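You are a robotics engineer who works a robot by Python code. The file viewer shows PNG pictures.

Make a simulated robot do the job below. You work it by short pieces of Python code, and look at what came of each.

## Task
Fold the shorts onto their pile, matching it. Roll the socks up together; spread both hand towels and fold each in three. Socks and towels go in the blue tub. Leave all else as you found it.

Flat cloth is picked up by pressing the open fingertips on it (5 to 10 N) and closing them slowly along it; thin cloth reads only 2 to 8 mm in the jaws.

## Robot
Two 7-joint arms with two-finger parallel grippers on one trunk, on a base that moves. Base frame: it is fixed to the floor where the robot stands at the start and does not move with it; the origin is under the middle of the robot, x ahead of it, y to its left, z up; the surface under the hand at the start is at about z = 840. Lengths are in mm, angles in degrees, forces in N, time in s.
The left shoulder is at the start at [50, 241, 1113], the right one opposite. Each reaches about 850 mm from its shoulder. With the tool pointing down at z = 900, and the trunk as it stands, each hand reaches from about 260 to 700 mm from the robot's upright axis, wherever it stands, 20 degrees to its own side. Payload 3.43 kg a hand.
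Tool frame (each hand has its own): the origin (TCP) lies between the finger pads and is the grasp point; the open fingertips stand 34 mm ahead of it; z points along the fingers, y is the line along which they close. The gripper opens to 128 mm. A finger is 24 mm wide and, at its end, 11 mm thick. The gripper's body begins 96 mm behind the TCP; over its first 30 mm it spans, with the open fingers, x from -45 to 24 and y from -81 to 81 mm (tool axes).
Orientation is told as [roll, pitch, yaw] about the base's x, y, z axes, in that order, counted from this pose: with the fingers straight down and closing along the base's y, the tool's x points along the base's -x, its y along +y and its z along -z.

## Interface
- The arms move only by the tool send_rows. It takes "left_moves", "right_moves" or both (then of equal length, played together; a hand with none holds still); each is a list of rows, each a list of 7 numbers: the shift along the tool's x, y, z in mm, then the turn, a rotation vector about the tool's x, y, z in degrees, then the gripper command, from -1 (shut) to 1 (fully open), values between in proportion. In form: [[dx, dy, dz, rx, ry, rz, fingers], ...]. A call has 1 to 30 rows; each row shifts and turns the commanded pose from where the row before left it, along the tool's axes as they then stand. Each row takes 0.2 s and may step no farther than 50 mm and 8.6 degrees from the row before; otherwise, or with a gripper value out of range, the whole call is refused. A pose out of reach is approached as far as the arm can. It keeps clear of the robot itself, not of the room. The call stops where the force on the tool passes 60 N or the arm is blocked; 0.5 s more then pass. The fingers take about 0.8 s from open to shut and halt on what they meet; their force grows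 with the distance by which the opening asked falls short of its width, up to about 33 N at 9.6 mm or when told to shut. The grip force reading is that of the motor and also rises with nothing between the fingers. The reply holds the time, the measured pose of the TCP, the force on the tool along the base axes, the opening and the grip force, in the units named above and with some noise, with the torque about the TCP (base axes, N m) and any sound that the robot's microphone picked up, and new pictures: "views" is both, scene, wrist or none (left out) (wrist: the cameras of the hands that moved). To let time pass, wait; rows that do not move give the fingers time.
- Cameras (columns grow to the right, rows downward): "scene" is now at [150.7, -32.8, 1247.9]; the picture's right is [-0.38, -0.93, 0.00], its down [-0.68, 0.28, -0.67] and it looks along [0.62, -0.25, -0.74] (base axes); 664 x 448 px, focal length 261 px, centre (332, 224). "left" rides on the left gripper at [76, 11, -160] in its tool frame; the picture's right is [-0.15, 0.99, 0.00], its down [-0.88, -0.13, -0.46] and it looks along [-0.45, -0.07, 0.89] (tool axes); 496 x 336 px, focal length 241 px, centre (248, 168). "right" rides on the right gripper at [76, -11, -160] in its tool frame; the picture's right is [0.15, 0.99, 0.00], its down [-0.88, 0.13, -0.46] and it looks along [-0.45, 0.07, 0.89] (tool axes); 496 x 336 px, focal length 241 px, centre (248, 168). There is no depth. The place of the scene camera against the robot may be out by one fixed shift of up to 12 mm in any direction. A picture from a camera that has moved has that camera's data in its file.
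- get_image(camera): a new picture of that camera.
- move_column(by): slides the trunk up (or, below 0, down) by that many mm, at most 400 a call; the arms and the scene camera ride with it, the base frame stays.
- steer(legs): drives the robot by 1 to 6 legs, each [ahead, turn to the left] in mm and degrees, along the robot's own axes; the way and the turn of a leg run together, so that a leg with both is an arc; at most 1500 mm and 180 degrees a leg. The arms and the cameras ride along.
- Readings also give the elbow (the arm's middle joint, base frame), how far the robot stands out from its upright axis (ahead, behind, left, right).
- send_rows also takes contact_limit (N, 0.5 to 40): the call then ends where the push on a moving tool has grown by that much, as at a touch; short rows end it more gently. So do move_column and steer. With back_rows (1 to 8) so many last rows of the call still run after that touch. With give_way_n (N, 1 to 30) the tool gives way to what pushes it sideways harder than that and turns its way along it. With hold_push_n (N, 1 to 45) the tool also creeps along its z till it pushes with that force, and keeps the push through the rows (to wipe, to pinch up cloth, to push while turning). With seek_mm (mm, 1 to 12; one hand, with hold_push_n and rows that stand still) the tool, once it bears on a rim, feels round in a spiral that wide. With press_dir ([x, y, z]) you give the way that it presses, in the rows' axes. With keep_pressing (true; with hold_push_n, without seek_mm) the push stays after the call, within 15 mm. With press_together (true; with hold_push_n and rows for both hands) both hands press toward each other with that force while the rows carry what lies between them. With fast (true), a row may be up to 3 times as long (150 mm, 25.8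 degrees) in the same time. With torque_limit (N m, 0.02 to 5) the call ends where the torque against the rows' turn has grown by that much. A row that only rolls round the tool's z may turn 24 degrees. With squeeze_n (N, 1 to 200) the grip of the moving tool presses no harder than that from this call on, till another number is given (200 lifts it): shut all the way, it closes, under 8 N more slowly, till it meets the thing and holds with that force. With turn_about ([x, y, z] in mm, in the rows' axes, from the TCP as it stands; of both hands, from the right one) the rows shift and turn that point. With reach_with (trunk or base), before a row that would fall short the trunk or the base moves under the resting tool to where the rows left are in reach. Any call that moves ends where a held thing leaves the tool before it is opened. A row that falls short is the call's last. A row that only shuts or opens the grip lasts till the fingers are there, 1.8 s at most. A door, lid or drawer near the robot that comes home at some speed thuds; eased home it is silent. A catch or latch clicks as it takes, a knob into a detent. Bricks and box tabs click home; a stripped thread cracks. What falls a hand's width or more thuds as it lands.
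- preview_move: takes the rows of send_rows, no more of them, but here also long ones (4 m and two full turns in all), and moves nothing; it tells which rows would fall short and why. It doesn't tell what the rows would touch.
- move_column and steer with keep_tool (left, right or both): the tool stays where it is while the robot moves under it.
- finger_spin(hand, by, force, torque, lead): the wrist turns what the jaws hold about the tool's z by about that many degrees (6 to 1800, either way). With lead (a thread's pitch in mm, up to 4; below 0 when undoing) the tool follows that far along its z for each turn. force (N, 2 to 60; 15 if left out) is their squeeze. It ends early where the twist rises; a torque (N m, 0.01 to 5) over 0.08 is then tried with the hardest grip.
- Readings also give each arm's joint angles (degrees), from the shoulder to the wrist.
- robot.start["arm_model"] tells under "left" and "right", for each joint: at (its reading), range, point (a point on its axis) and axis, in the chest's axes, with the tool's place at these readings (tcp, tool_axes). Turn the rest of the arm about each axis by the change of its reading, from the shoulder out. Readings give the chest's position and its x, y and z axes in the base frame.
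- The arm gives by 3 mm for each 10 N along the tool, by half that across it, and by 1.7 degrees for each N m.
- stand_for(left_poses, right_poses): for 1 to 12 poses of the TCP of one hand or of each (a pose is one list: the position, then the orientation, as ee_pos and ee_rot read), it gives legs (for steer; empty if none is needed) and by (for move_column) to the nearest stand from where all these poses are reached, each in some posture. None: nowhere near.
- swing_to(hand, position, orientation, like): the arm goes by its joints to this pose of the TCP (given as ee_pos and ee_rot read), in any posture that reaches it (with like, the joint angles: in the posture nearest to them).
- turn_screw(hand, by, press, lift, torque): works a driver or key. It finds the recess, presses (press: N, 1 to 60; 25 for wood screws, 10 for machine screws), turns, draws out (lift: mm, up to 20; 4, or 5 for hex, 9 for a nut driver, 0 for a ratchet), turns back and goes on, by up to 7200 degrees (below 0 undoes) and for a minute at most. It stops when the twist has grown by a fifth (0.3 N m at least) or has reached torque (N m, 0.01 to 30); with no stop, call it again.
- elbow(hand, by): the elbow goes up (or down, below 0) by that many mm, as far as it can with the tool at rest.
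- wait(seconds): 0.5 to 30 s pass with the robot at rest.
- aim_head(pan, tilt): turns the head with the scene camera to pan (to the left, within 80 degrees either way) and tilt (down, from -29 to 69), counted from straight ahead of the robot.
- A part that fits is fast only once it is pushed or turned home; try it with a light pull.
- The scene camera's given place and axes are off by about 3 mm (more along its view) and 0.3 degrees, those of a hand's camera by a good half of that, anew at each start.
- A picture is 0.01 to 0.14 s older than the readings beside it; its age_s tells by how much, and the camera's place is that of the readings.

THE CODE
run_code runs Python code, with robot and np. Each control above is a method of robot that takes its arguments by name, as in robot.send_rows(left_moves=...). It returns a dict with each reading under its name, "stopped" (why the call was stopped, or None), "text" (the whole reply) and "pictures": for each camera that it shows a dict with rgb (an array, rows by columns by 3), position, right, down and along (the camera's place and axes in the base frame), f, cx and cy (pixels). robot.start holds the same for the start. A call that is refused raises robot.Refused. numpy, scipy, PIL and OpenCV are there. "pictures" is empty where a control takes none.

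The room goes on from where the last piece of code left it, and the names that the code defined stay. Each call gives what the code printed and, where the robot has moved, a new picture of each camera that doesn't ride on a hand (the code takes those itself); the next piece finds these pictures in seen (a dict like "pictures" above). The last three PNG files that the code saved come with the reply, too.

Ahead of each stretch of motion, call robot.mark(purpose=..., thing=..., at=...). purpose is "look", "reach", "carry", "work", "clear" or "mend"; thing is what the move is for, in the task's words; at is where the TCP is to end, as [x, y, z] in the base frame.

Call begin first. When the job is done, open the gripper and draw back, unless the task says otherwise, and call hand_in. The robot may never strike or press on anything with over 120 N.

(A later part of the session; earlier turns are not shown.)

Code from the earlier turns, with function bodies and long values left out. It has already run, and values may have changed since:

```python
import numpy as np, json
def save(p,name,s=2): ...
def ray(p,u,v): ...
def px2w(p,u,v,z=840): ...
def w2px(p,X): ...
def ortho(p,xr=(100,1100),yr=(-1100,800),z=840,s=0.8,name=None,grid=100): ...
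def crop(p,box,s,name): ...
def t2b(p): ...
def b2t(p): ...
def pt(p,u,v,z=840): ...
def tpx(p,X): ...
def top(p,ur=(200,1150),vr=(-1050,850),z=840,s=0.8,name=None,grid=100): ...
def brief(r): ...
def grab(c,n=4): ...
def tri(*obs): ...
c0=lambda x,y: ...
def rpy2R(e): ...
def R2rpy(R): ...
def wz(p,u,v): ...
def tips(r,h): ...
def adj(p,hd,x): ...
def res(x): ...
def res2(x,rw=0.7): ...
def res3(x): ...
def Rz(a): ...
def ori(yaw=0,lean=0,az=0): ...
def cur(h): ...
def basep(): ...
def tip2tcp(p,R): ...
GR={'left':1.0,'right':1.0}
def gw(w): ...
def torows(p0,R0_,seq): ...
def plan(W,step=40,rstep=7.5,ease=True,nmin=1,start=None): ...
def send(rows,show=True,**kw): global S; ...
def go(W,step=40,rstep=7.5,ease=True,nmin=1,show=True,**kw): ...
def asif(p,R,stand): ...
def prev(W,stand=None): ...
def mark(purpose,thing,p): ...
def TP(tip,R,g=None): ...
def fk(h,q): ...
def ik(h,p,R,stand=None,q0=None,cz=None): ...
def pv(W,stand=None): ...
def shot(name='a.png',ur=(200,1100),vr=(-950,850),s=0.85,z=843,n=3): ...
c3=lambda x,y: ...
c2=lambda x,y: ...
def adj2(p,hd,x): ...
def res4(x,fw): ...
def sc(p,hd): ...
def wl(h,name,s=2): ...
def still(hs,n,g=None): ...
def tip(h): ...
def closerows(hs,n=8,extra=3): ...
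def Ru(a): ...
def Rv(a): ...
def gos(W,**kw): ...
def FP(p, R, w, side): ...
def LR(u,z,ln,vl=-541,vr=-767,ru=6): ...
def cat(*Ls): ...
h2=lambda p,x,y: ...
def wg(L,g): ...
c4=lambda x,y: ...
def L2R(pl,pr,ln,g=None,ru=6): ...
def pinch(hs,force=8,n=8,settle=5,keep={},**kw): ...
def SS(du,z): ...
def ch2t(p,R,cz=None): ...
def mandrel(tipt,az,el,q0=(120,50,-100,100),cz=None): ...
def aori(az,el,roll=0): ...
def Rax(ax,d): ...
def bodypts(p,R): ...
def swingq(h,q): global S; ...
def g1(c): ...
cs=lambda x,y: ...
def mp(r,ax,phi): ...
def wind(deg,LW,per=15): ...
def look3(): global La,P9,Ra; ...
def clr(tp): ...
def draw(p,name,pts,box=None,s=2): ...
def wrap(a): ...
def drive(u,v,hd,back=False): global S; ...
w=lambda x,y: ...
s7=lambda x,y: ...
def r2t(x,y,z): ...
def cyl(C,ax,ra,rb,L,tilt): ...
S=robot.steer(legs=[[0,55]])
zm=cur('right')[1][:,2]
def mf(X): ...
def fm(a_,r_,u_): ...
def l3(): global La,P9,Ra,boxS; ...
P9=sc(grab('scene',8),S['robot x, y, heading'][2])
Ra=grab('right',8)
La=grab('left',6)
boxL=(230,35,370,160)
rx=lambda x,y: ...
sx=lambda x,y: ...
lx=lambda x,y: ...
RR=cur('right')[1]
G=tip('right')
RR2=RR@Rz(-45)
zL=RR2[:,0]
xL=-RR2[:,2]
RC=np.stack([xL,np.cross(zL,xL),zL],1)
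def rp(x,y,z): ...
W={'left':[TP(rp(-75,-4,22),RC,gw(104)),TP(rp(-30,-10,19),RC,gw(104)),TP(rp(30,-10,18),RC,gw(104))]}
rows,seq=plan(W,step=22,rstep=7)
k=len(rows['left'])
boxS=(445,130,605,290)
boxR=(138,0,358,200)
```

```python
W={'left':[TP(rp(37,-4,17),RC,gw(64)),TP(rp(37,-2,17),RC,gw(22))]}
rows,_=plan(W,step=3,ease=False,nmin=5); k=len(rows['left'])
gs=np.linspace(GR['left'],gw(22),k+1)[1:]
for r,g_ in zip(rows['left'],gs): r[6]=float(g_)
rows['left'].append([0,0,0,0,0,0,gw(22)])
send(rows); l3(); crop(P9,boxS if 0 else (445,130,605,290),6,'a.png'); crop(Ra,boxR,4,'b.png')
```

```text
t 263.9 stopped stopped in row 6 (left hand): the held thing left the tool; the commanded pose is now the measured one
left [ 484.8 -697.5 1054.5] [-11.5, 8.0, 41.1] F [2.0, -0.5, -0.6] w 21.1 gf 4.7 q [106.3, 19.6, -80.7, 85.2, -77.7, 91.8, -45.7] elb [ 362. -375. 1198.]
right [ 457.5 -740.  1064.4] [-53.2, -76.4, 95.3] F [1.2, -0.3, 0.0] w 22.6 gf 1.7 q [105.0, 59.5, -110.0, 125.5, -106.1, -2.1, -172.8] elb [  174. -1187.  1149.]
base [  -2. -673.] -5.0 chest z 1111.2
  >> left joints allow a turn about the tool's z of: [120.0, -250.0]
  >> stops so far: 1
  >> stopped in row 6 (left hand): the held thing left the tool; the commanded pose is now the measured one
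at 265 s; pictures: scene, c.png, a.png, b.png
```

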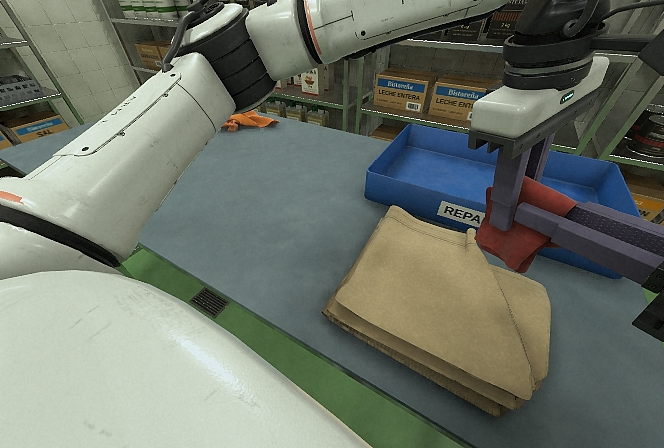

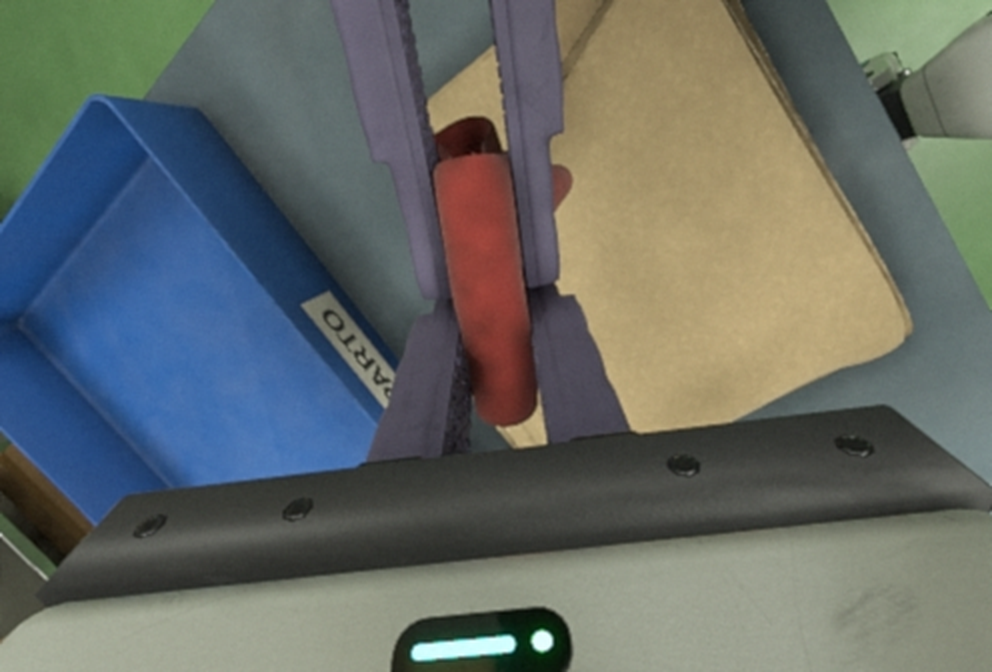

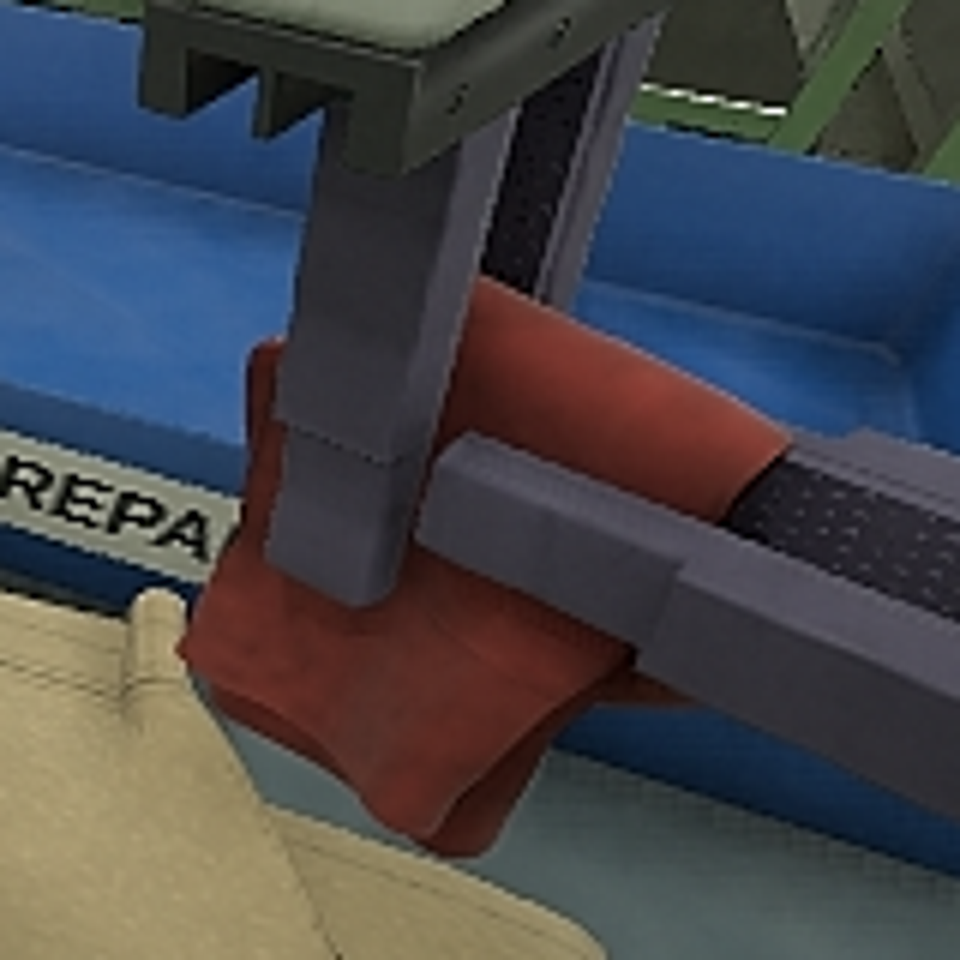

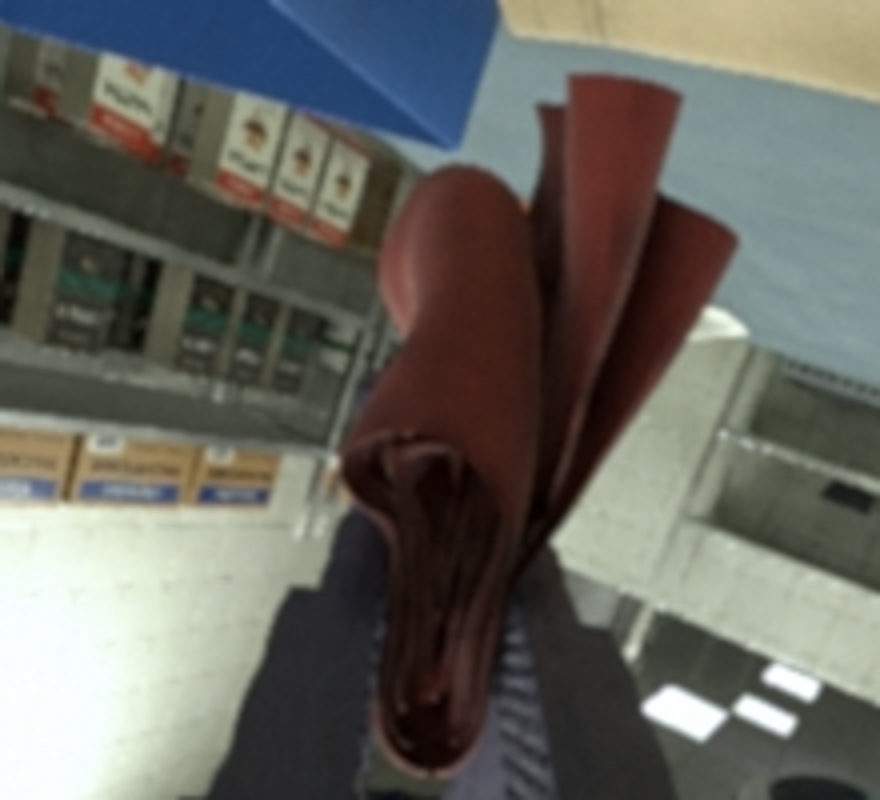

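```python
GR['left']=gw(21)
pL,RL=cur('left'); tL=tip('left')
def RS(tilt,ln=20): return Ru(-tilt)@ori(0,ln,0)
print((RS(25))[:,2],RS(0)[:,1])
W={'left':[TP(tL+zm*55+[0,0,8],RL),TP([600,-590,1025],Rz(35)@RS(5,10)),TP([715,-560,1005],RS(15)),TP([755,-555,935],RS(27))]}
print(pv({'left':W['left']+[TP([755,-500,872],RS(15)),TP([755,-515,868],RS(-8))]}))
mark('carry','socks',W['left'][-1][0])
send({'right':[[0,0,0,0,0,0,gw(60)]]},show=False)
gos(W,step=30,rstep=7)
La=grab('left',4); save(La,'b.png'); P9=sc(grab('scene',4),S['robot x, y, heading'][2]); crop(P9,(340,60,560,260),4,'a.png'); Ra=grab('right',4); save(Ra,'c.png')
```

```text
[ 0.34202014 -0.39713126 -0.85165074] [0. 1. 0.]
every row is in reach
t 270.1 stopped None
left [ 743.  -541.   963.4] [-28.3, -17.7, -9.7] F [-0.5, 0.0, 0.6] w 20.8 gf 4.5 q [90.7, 20.7, -75.5, 33.9, -83.2, 71.4, -159.6] elb [ 373. -370. 1120.]
right [ 457.7 -740.2 1064.4] [-53.2, -76.5, 95.2] F [1.2, 0.2, 0.6] w 59.5 gf 0.1 q [104.9, 59.5, -110.0, 125.5, -106.1, -2.1, -172.8] elb [  174. -1187.  1149.]
base [  -2. -673.] -5.0 chest z 1111.2
  >> left joints allow a turn about the tool's z of: [10.0, -330.0]
  >> stops so far: 1
at 272 s; pictures: scene, b.png, a.png, c.png
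```

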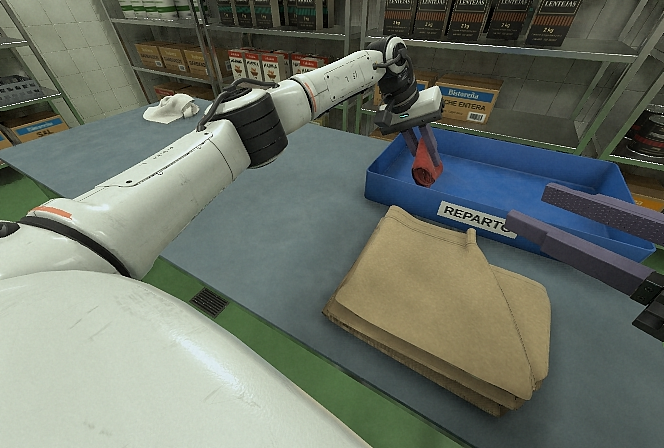

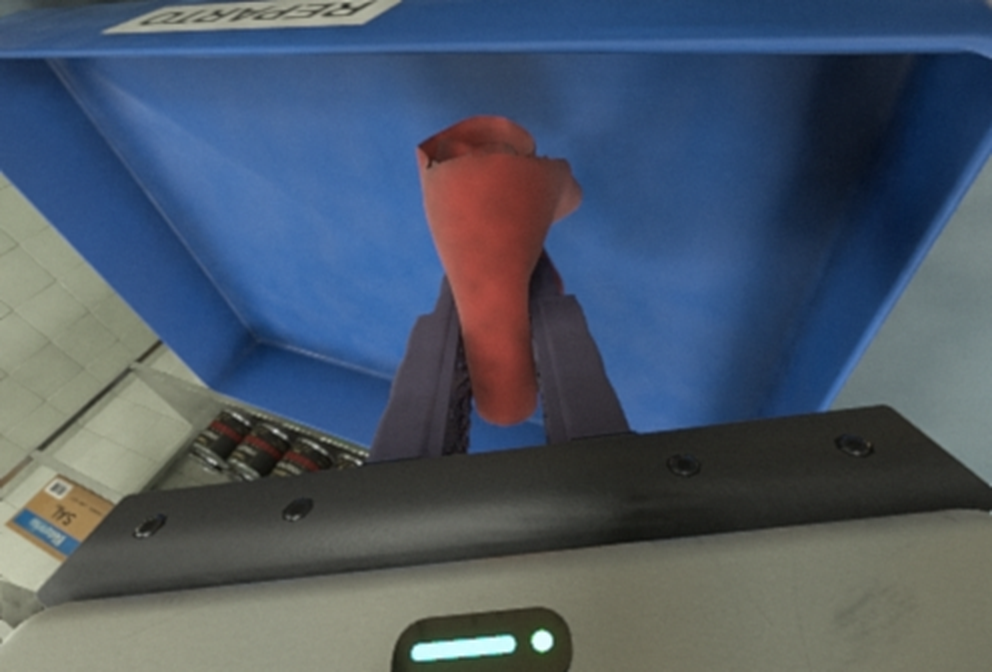

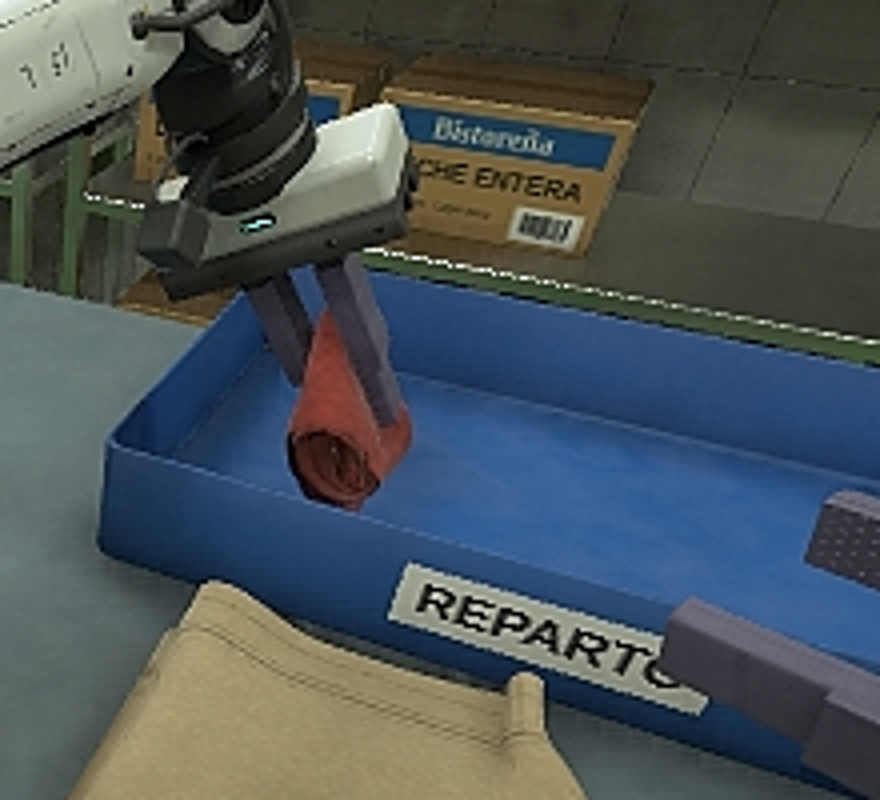

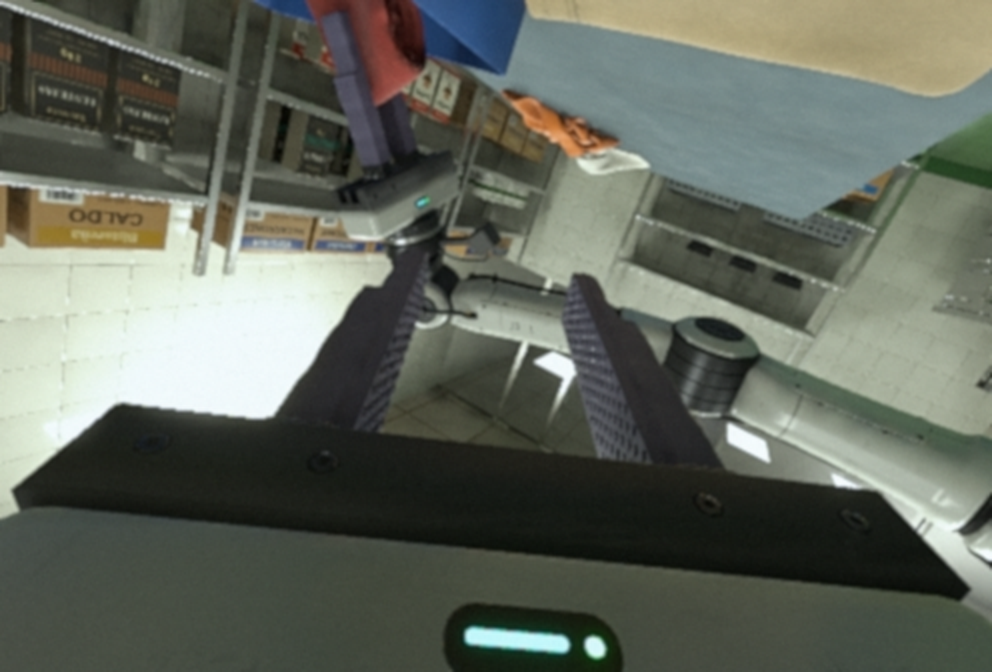

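```python
W={'left':[TP([755,-562,903],RS(28)),TP([755,-528,884],RS(25)),TP([755,-497,871],RS(14)),TP([755,-508,867],RS(0)),TP([755,-518,866],RS(-10))]}
mark('carry','socks',W['left'][-1][0])
gos(W,step=12,rstep=5)
La=grab('left',4); crop(La,(150,20,350,220),4,'b.png'); P9=sc(grab('scene',4),S['robot x, y, heading'][2]); crop(P9,(350,110,470,220),7,'a.png')
```

```text
t 275.0 stopped None
left [ 743.8 -523.2  897.8] [10.4, -19.6, -22.3] F [1.1, 0.9, -1.4] w 20.8 gf 4.6 q [91.2, 3.6, -93.8, 21.6, -102.9, 75.2, -156.5] elb [ 379. -462. 1116.]
right [ 457.5 -740.  1064.4] [-53.2, -76.4, 95.3] F [1.1, -0.2, 0.6] w 59.5 gf 0.0 q [104.9, 59.5, -110.0, 125.5, -106.1, -2.1, -172.8] elb [  174. -1187.  1149.]
base [  -2. -673.] -5.0 chest z 1111.2
  >> left joints allow a turn about the tool's z of: [10.0, -330.0]
  >> stops so far: 1
at 275 s; pictures: scene, b.png, a.png
```

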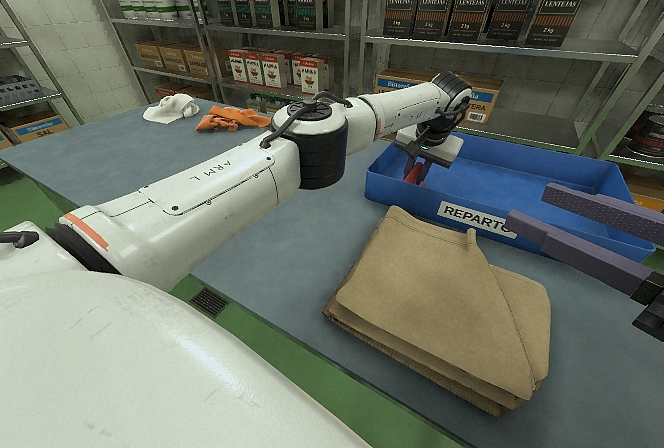

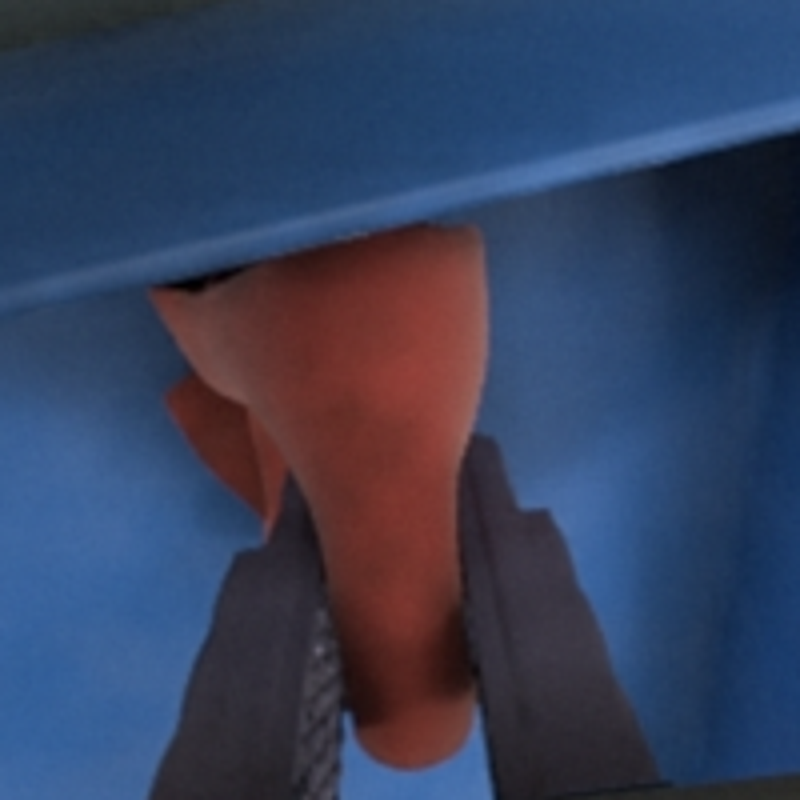

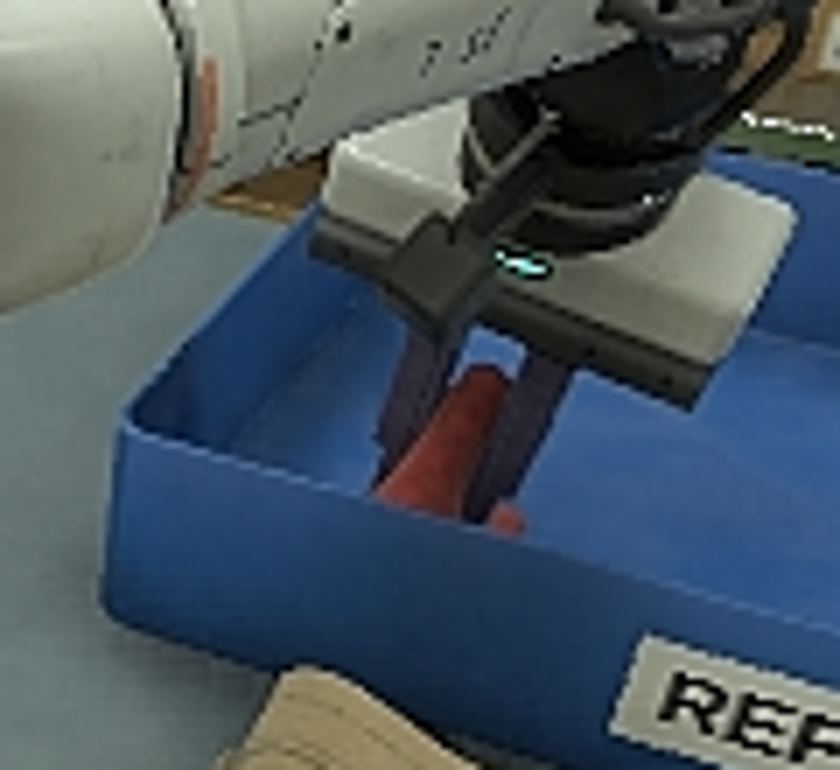

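```python
mark('clear','socks',(700,-520,1040))
gos({'left':[TP([755,-522,864],RS(-10),gw(45)),TP([755,-526,864],RS(-6),gw(75)),TP([755,-528,870],RS(-3),gw(100))]},step=3,rstep=2,ease=False,show=False)
gos({'left':[TP([740,-528,925],RS(0)),TP([750,-525,985],RS(0,22))]},step=30)
La=grab('left',6); crop(La,(150,0,350,200),5,'b.png'); P9=sc(grab('scene',4),S['robot x, y, heading'][2]); crop(P9,(350,110,470,220),7,'a.png')
top(La,(650,900),(-680,-400),865,3,'c.png',50)
```

```text
t 278.1 stopped None
left [ 737.1 -525.  1016.8] [0.0, -21.7, -18.7] F [-0.3, 0.5, -3.4] w 100.1 gf 0.2 q [101.5, 10.9, -87.7, 29.6, -97.1, 82.2, -156.0] elb [ 374. -423. 1173.]
right [ 457.6 -740.1 1064.3] [-53.2, -76.5, 95.2] F [1.8, 0.2, 0.0] w 59.5 gf 0.1 q [104.9, 59.5, -110.0, 125.5, -106.1, -2.1, -172.8] elb [  174. -1187.  1149.]
base [  -2. -673.] -5.0 chest z 1111.2
  >> left joints allow a turn about the tool's z of: [10.0, -330.0]
  >> stops so far: 1
at 278 s; pictures: scene, b.png, a.png, c.png
```

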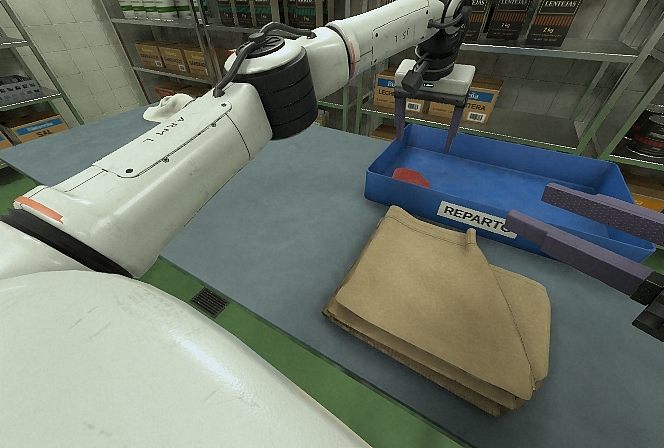

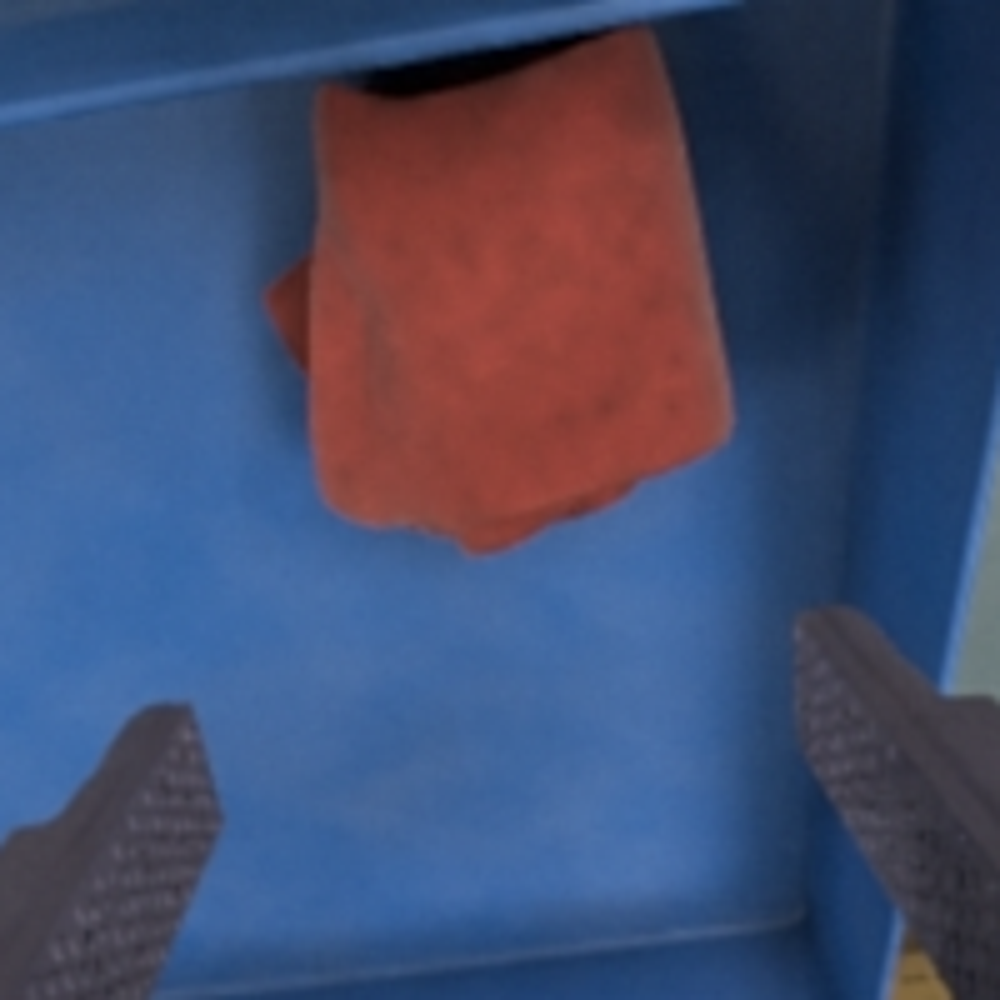

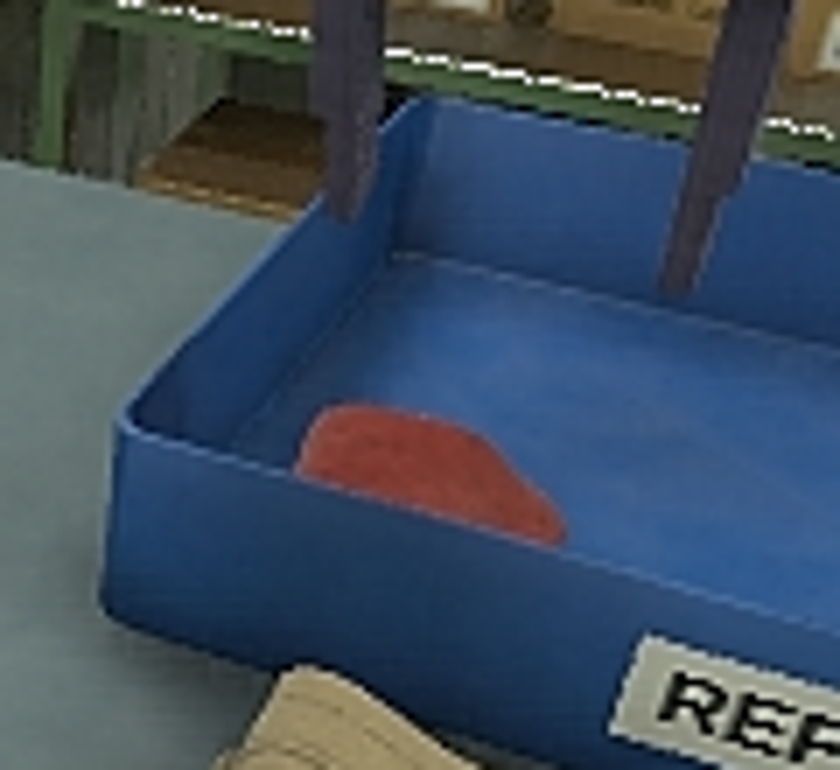

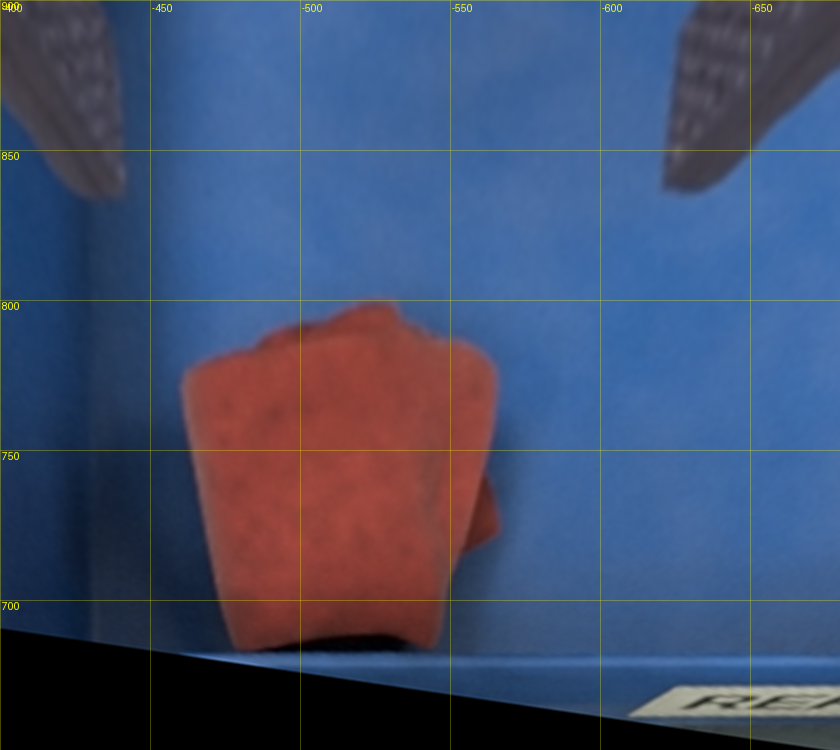

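```python
def r2t(p,R=None):
    b_,hd=basep(); M=Rz(hd); q_=b_+M@np.asarray(p,float)
    return q_ if R is None else (q_,M@R)
W={'left':[TP(*r2t((520,330,1030),ori(45,15,0)),gw(50))],'right':[TP(*r2t((520,-330,1030),ori(-45,15,0)),gw(50))]}
print(pv(W))
for h in W: print(h,ik(h,W[h][0][0],W[h][0][1],q0=(107,49,-90,100,-74,98,-100)))
rows,_=plan(W,step=40); print(len(rows['left']))
top(P9,(600,1100),(-50,850),848,1.2,'a.png')
```

```text
every row is in reach
left (array([114.,  57., -89.,  93., -85.,  98., -98.]), 0.0, array([219., 491.,  74.]))
right (array([114.,  57., -89.,  93., -85.,  98., -98.]), 0.0, array([ 219., -491.,   74.]))
18
at 278 s; pictures: scene, a.png
```

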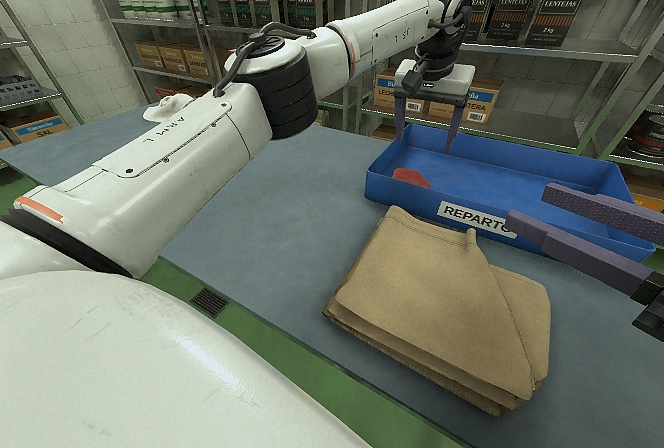

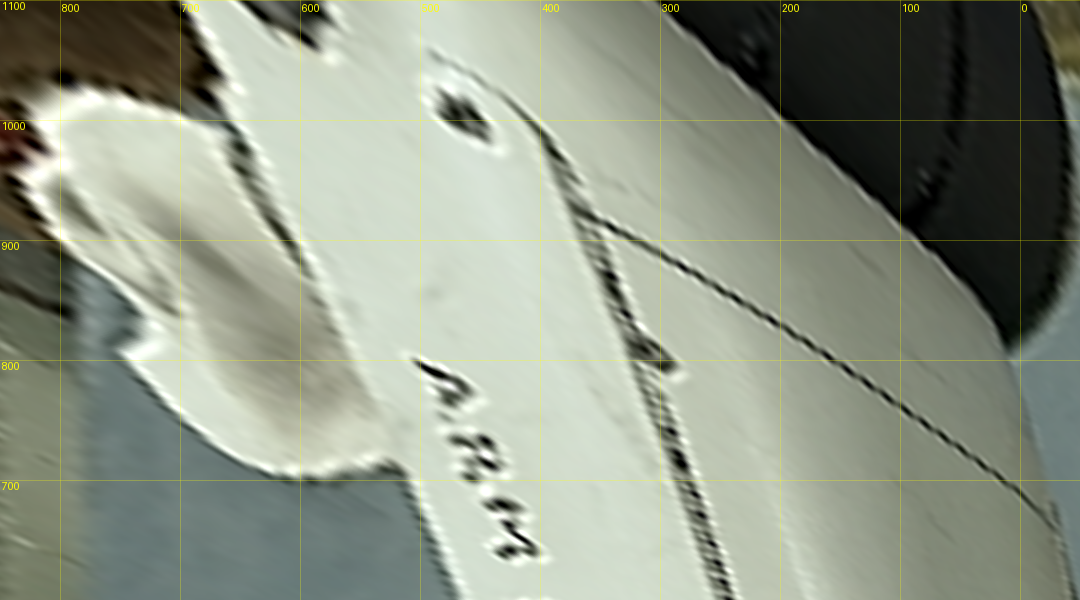

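```python
mark('clear','socks',W['left'][0][0])
send(rows)
mark('reach','hand towels',(740,325,900))
drive(30,150,0)
S=robot.aim_head(pan=5,tilt=35)
P9=shot('a.png',(250,1100),(-450,850),0.9,845,6)
```

```text
t 282.3 stopped None
left [ 535.8 -389.  1061.2] [-11.1, -10.8, 22.3] F [1.4, -3.5, -2.7] w 51.2 gf 0.1 q [109.1, 57.5, -83.2, 94.5, -87.3, 99.6, -97.5] elb [ 264. -201. 1173.]
right [  478.5 -1046.   1063.5] [10.6, -10.6, -69.9] F [0.4, 0.7, -0.1] w 50.7 gf 0.1 q [104.4, 56.7, -76.4, 93.4, -89.7, 103.2, -98.3] elb [  185. -1178.  1162.]
base [  -2. -673.] -5.0 chest z 1111.4
  >> left joints allow a turn about the tool's z of: [70.0, -270.0]
  >> right joints allow a turn about the tool's z of: [270.0, -70.0]
  >> stops so far: 1
t 295.1 stopped None
left [ 552.8  490.7 1061.3] [-11.1, -10.8, 26.6] F [2.7, -0.1, -0.7] w 51.2 gf 0.0 q [109.0, 57.5, -83.1, 94.5, -87.3, 99.7, -97.6] elb [ 267.  657. 1173.]
right [ 544.  -169.4 1063.5] [10.5, -10.6, -65.5] F [0.0, -0.1, 0.5] w 50.7 gf 0.0 q [104.3, 56.7, -76.3, 93.5, -89.7, 103.3, -98.2] elb [ 261. -324. 1162.]
base [ 39. 169.] -0.9 chest z 1111.4
  >> stops so far: 1
at 296 s; pictures: scene, a.png
```

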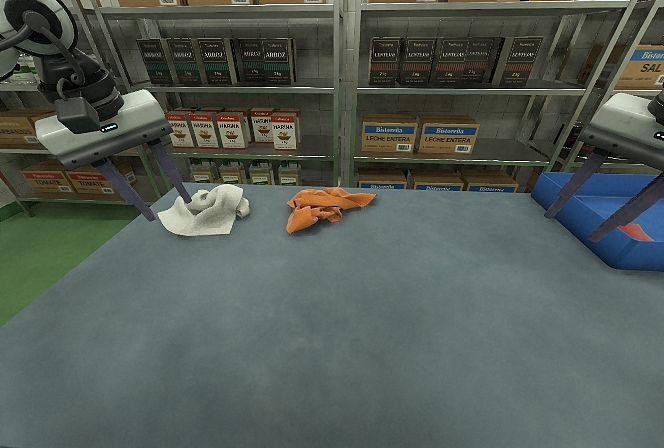

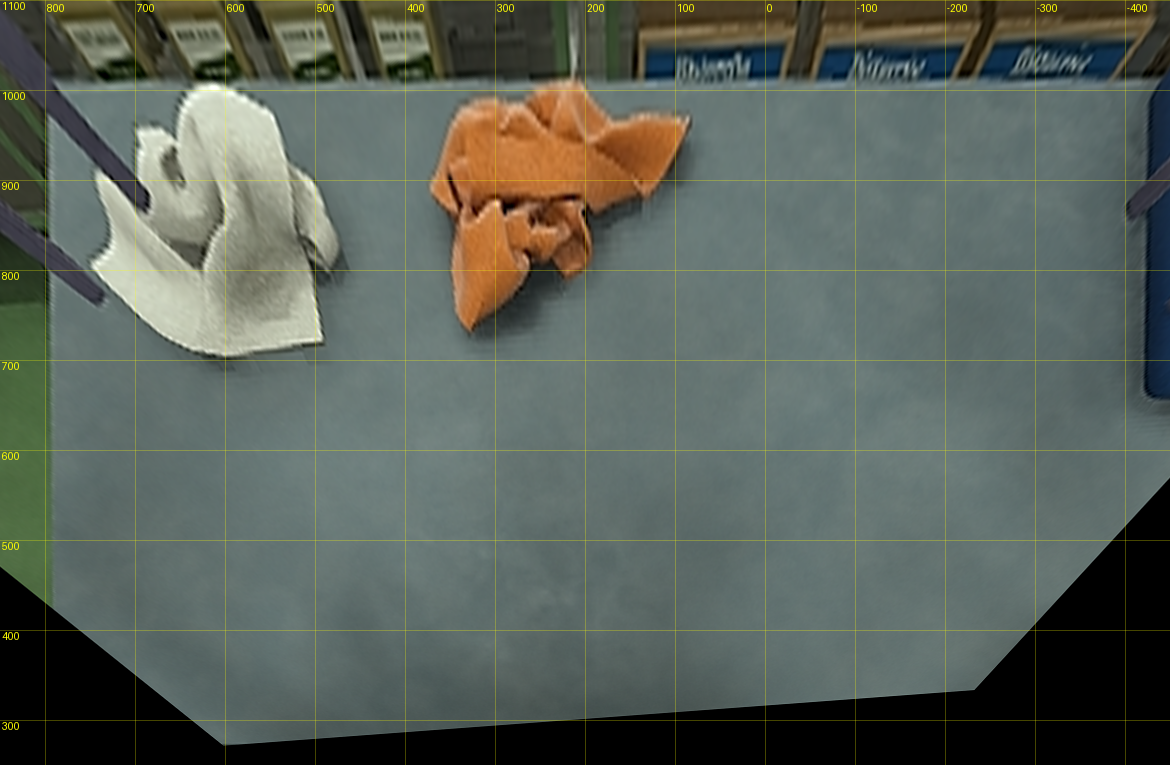

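```python
P9=sc(grab('scene',12),S['robot x, y, heading'][2])
crop(P9,(275,175,390,245),10,'a.png'); crop(P9,(145,175,260,245),10,'b.png'); La=grab('left',4); save(La,'c.png')
```

```text
at 296 s; pictures: a.png, b.png, c.png
```

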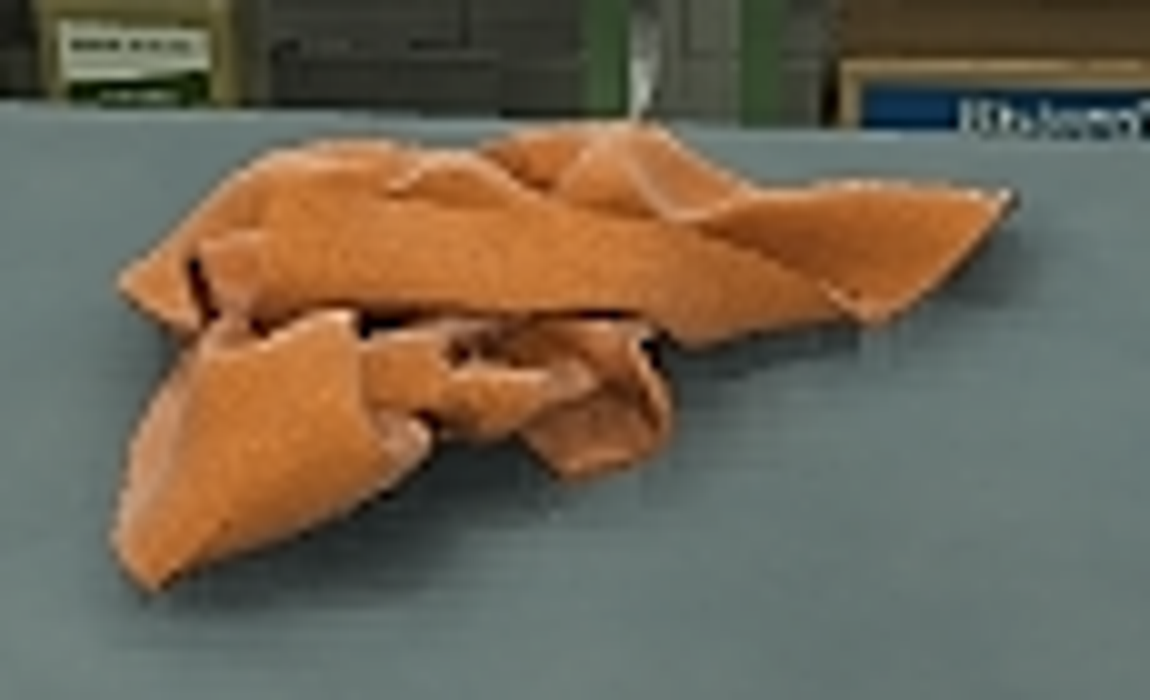

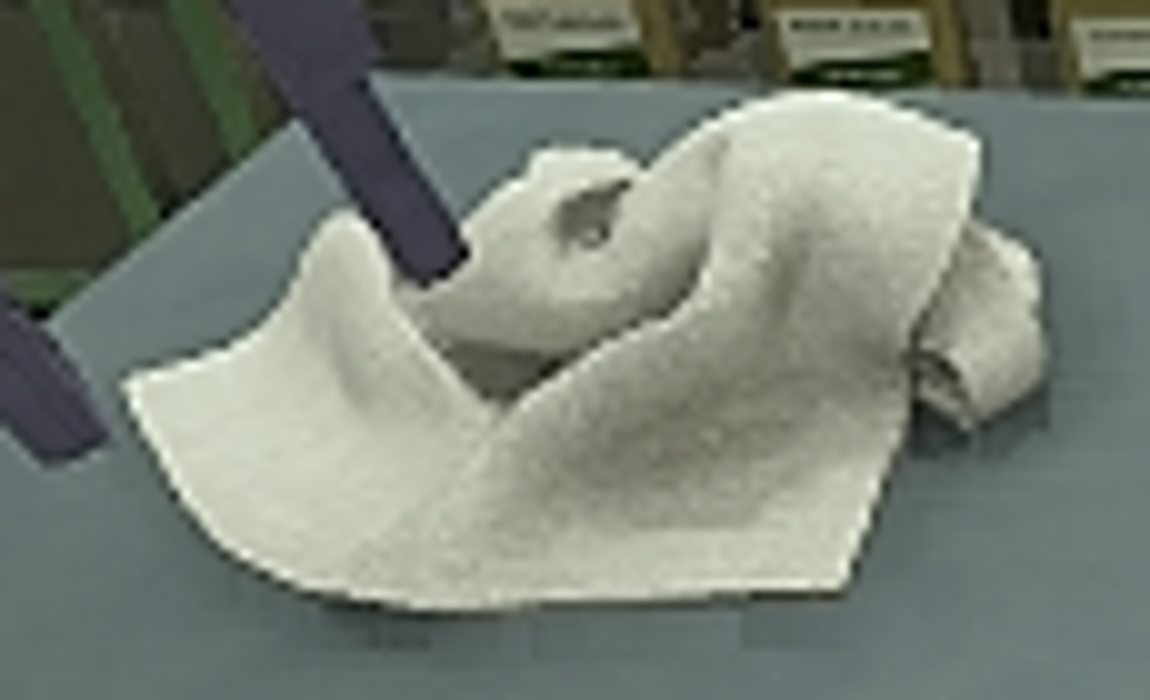

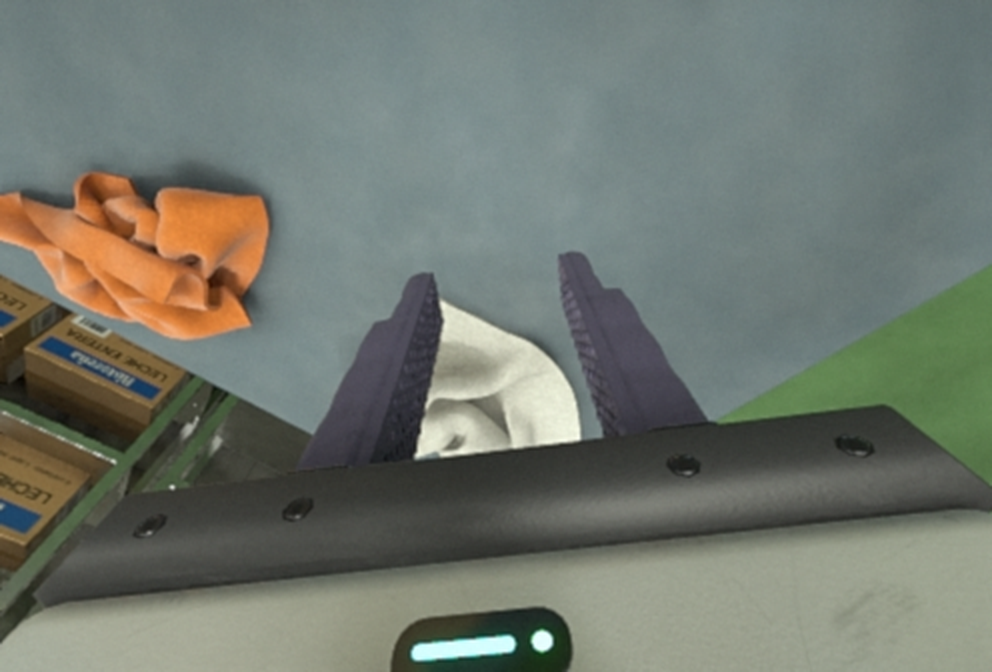

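```python
La=grab('left',12); boxL=(0,75,145,180); crop(La,boxL,8,'a.png'); Ra=grab('right',6); save(Ra,'b.png')
boxS=(275,175,390,245)
sx=lambda x,y:(P9,boxS[0]+x/10,boxS[1]+y/10)
for nm,obs in [('near tip',[sx(150,592),h2(La,262,196)]),('left tip',[sx(120,285),h2(La,250,326)]),('mid',[sx(570,475),h2(La,90,175)]),('top',[sx(345,312),h2(La,160,255)]),('r1',[sx(875,322),h2(La,20,194)])]:
    print(nm,tri(*obs))
```

```text
near tip (array([739.2, 330. , 839.8]), [1.0, 1.0])
left tip (array([880. , 367.7, 852.8]), [2.8, 2.8])
mid (array([787.4, 216.4, 862.4]), [11.2, 11.2])
top (array([818.1, 285.7, 883.8]), [2.3, 2.3])
r1 (array([899.6, 130.2, 836. ]), [1.5, 1.5])
at 296 s; pictures: a.png, b.png
```

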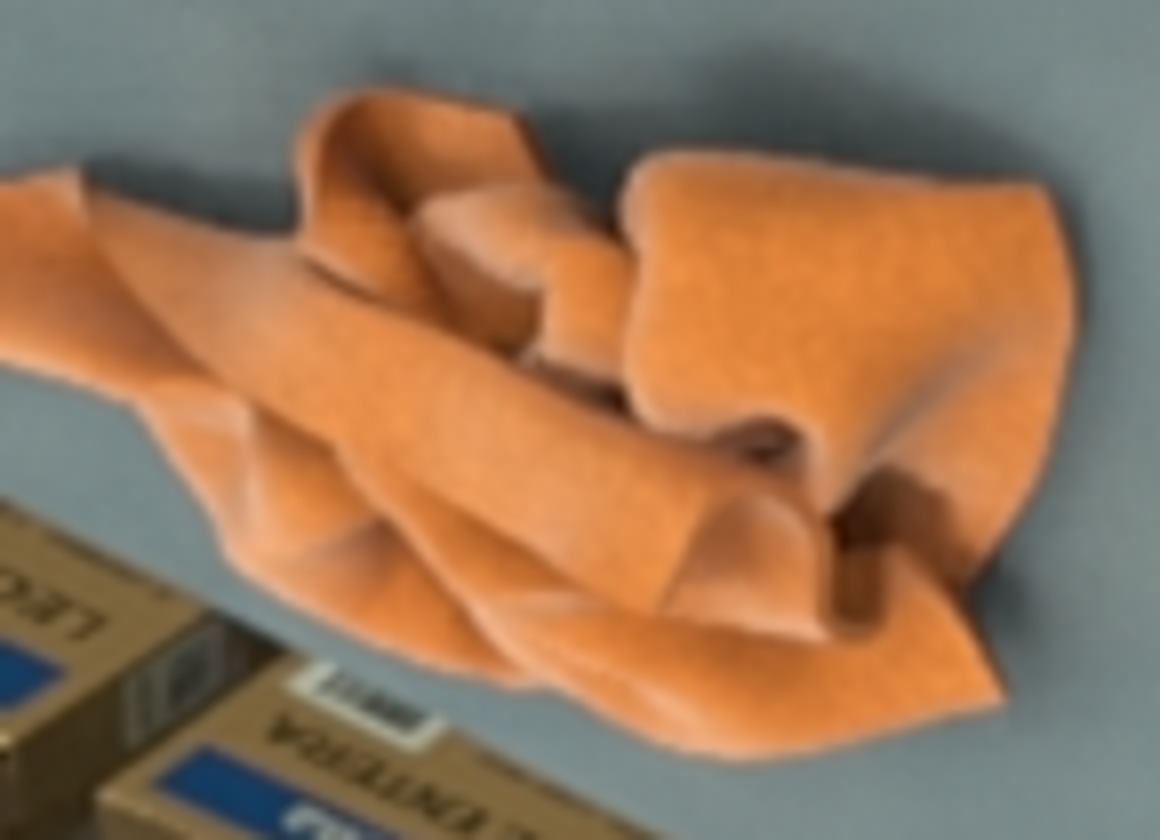

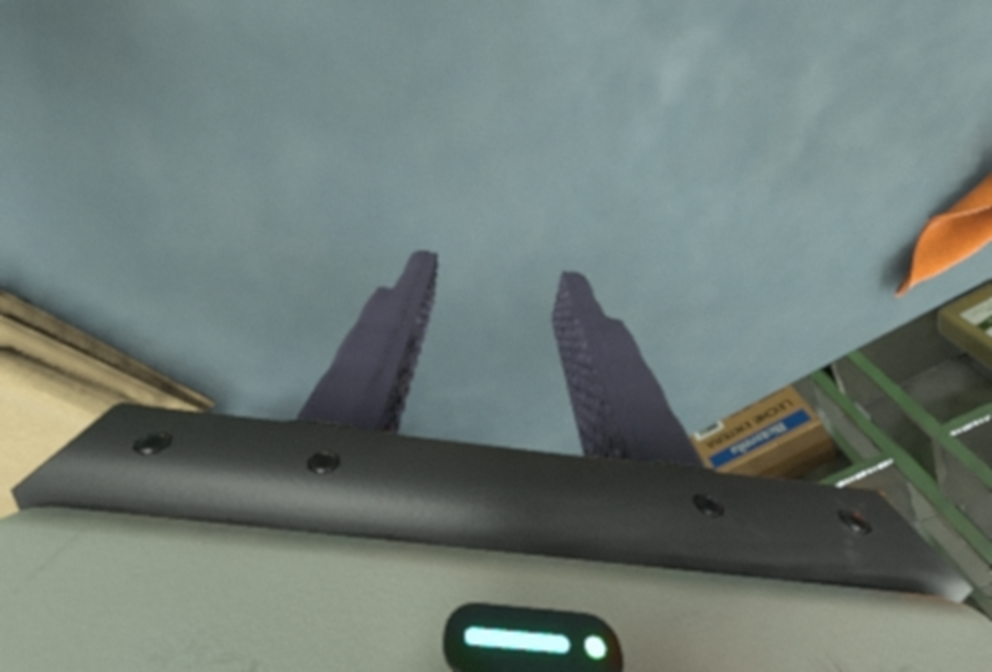

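```python
RO=ori(160,28,-18); pO=np.array([762,322,841.])
W={'left':[TP(pO-RO[:,2]*75,RO,gw(60))]}
print(pv({'left':W['left']+[TP(pO,RO)]}))
mark('reach','hand towels',TP(pO,RO)[0])
gos(W,step=35,rstep=8.2)
La=grab('left',6); save(La,'a.png'); top(La,(690,950),(170,420),850,3.5,'b.png',50)
```

```text
every row is in reach
t 300.1 stopped None
left [713.  338.5 936.8] [-1.1, 28.0, 140.9] F [1.3, 0.1, -0.7] w 60.1 gf 0.1 q [91.8, 31.8, -86.4, 71.5, -101.1, 69.0, 22.1] elb [ 368.  552. 1120.]
right [ 543.9 -169.7 1063.5] [10.5, -10.6, -65.6] F [-0.1, 0.6, 0.5] w 50.7 gf 0.1 q [104.4, 56.6, -76.2, 93.4, -89.6, 103.4, -98.3] elb [ 261. -324. 1161.]
base [ 39. 169.] -0.9 chest z 1110.4
  >> left joints allow a turn about the tool's z of: [190.0, -150.0]
  >> stops so far: 1
at 300 s; pictures: scene, a.png, b.png
```

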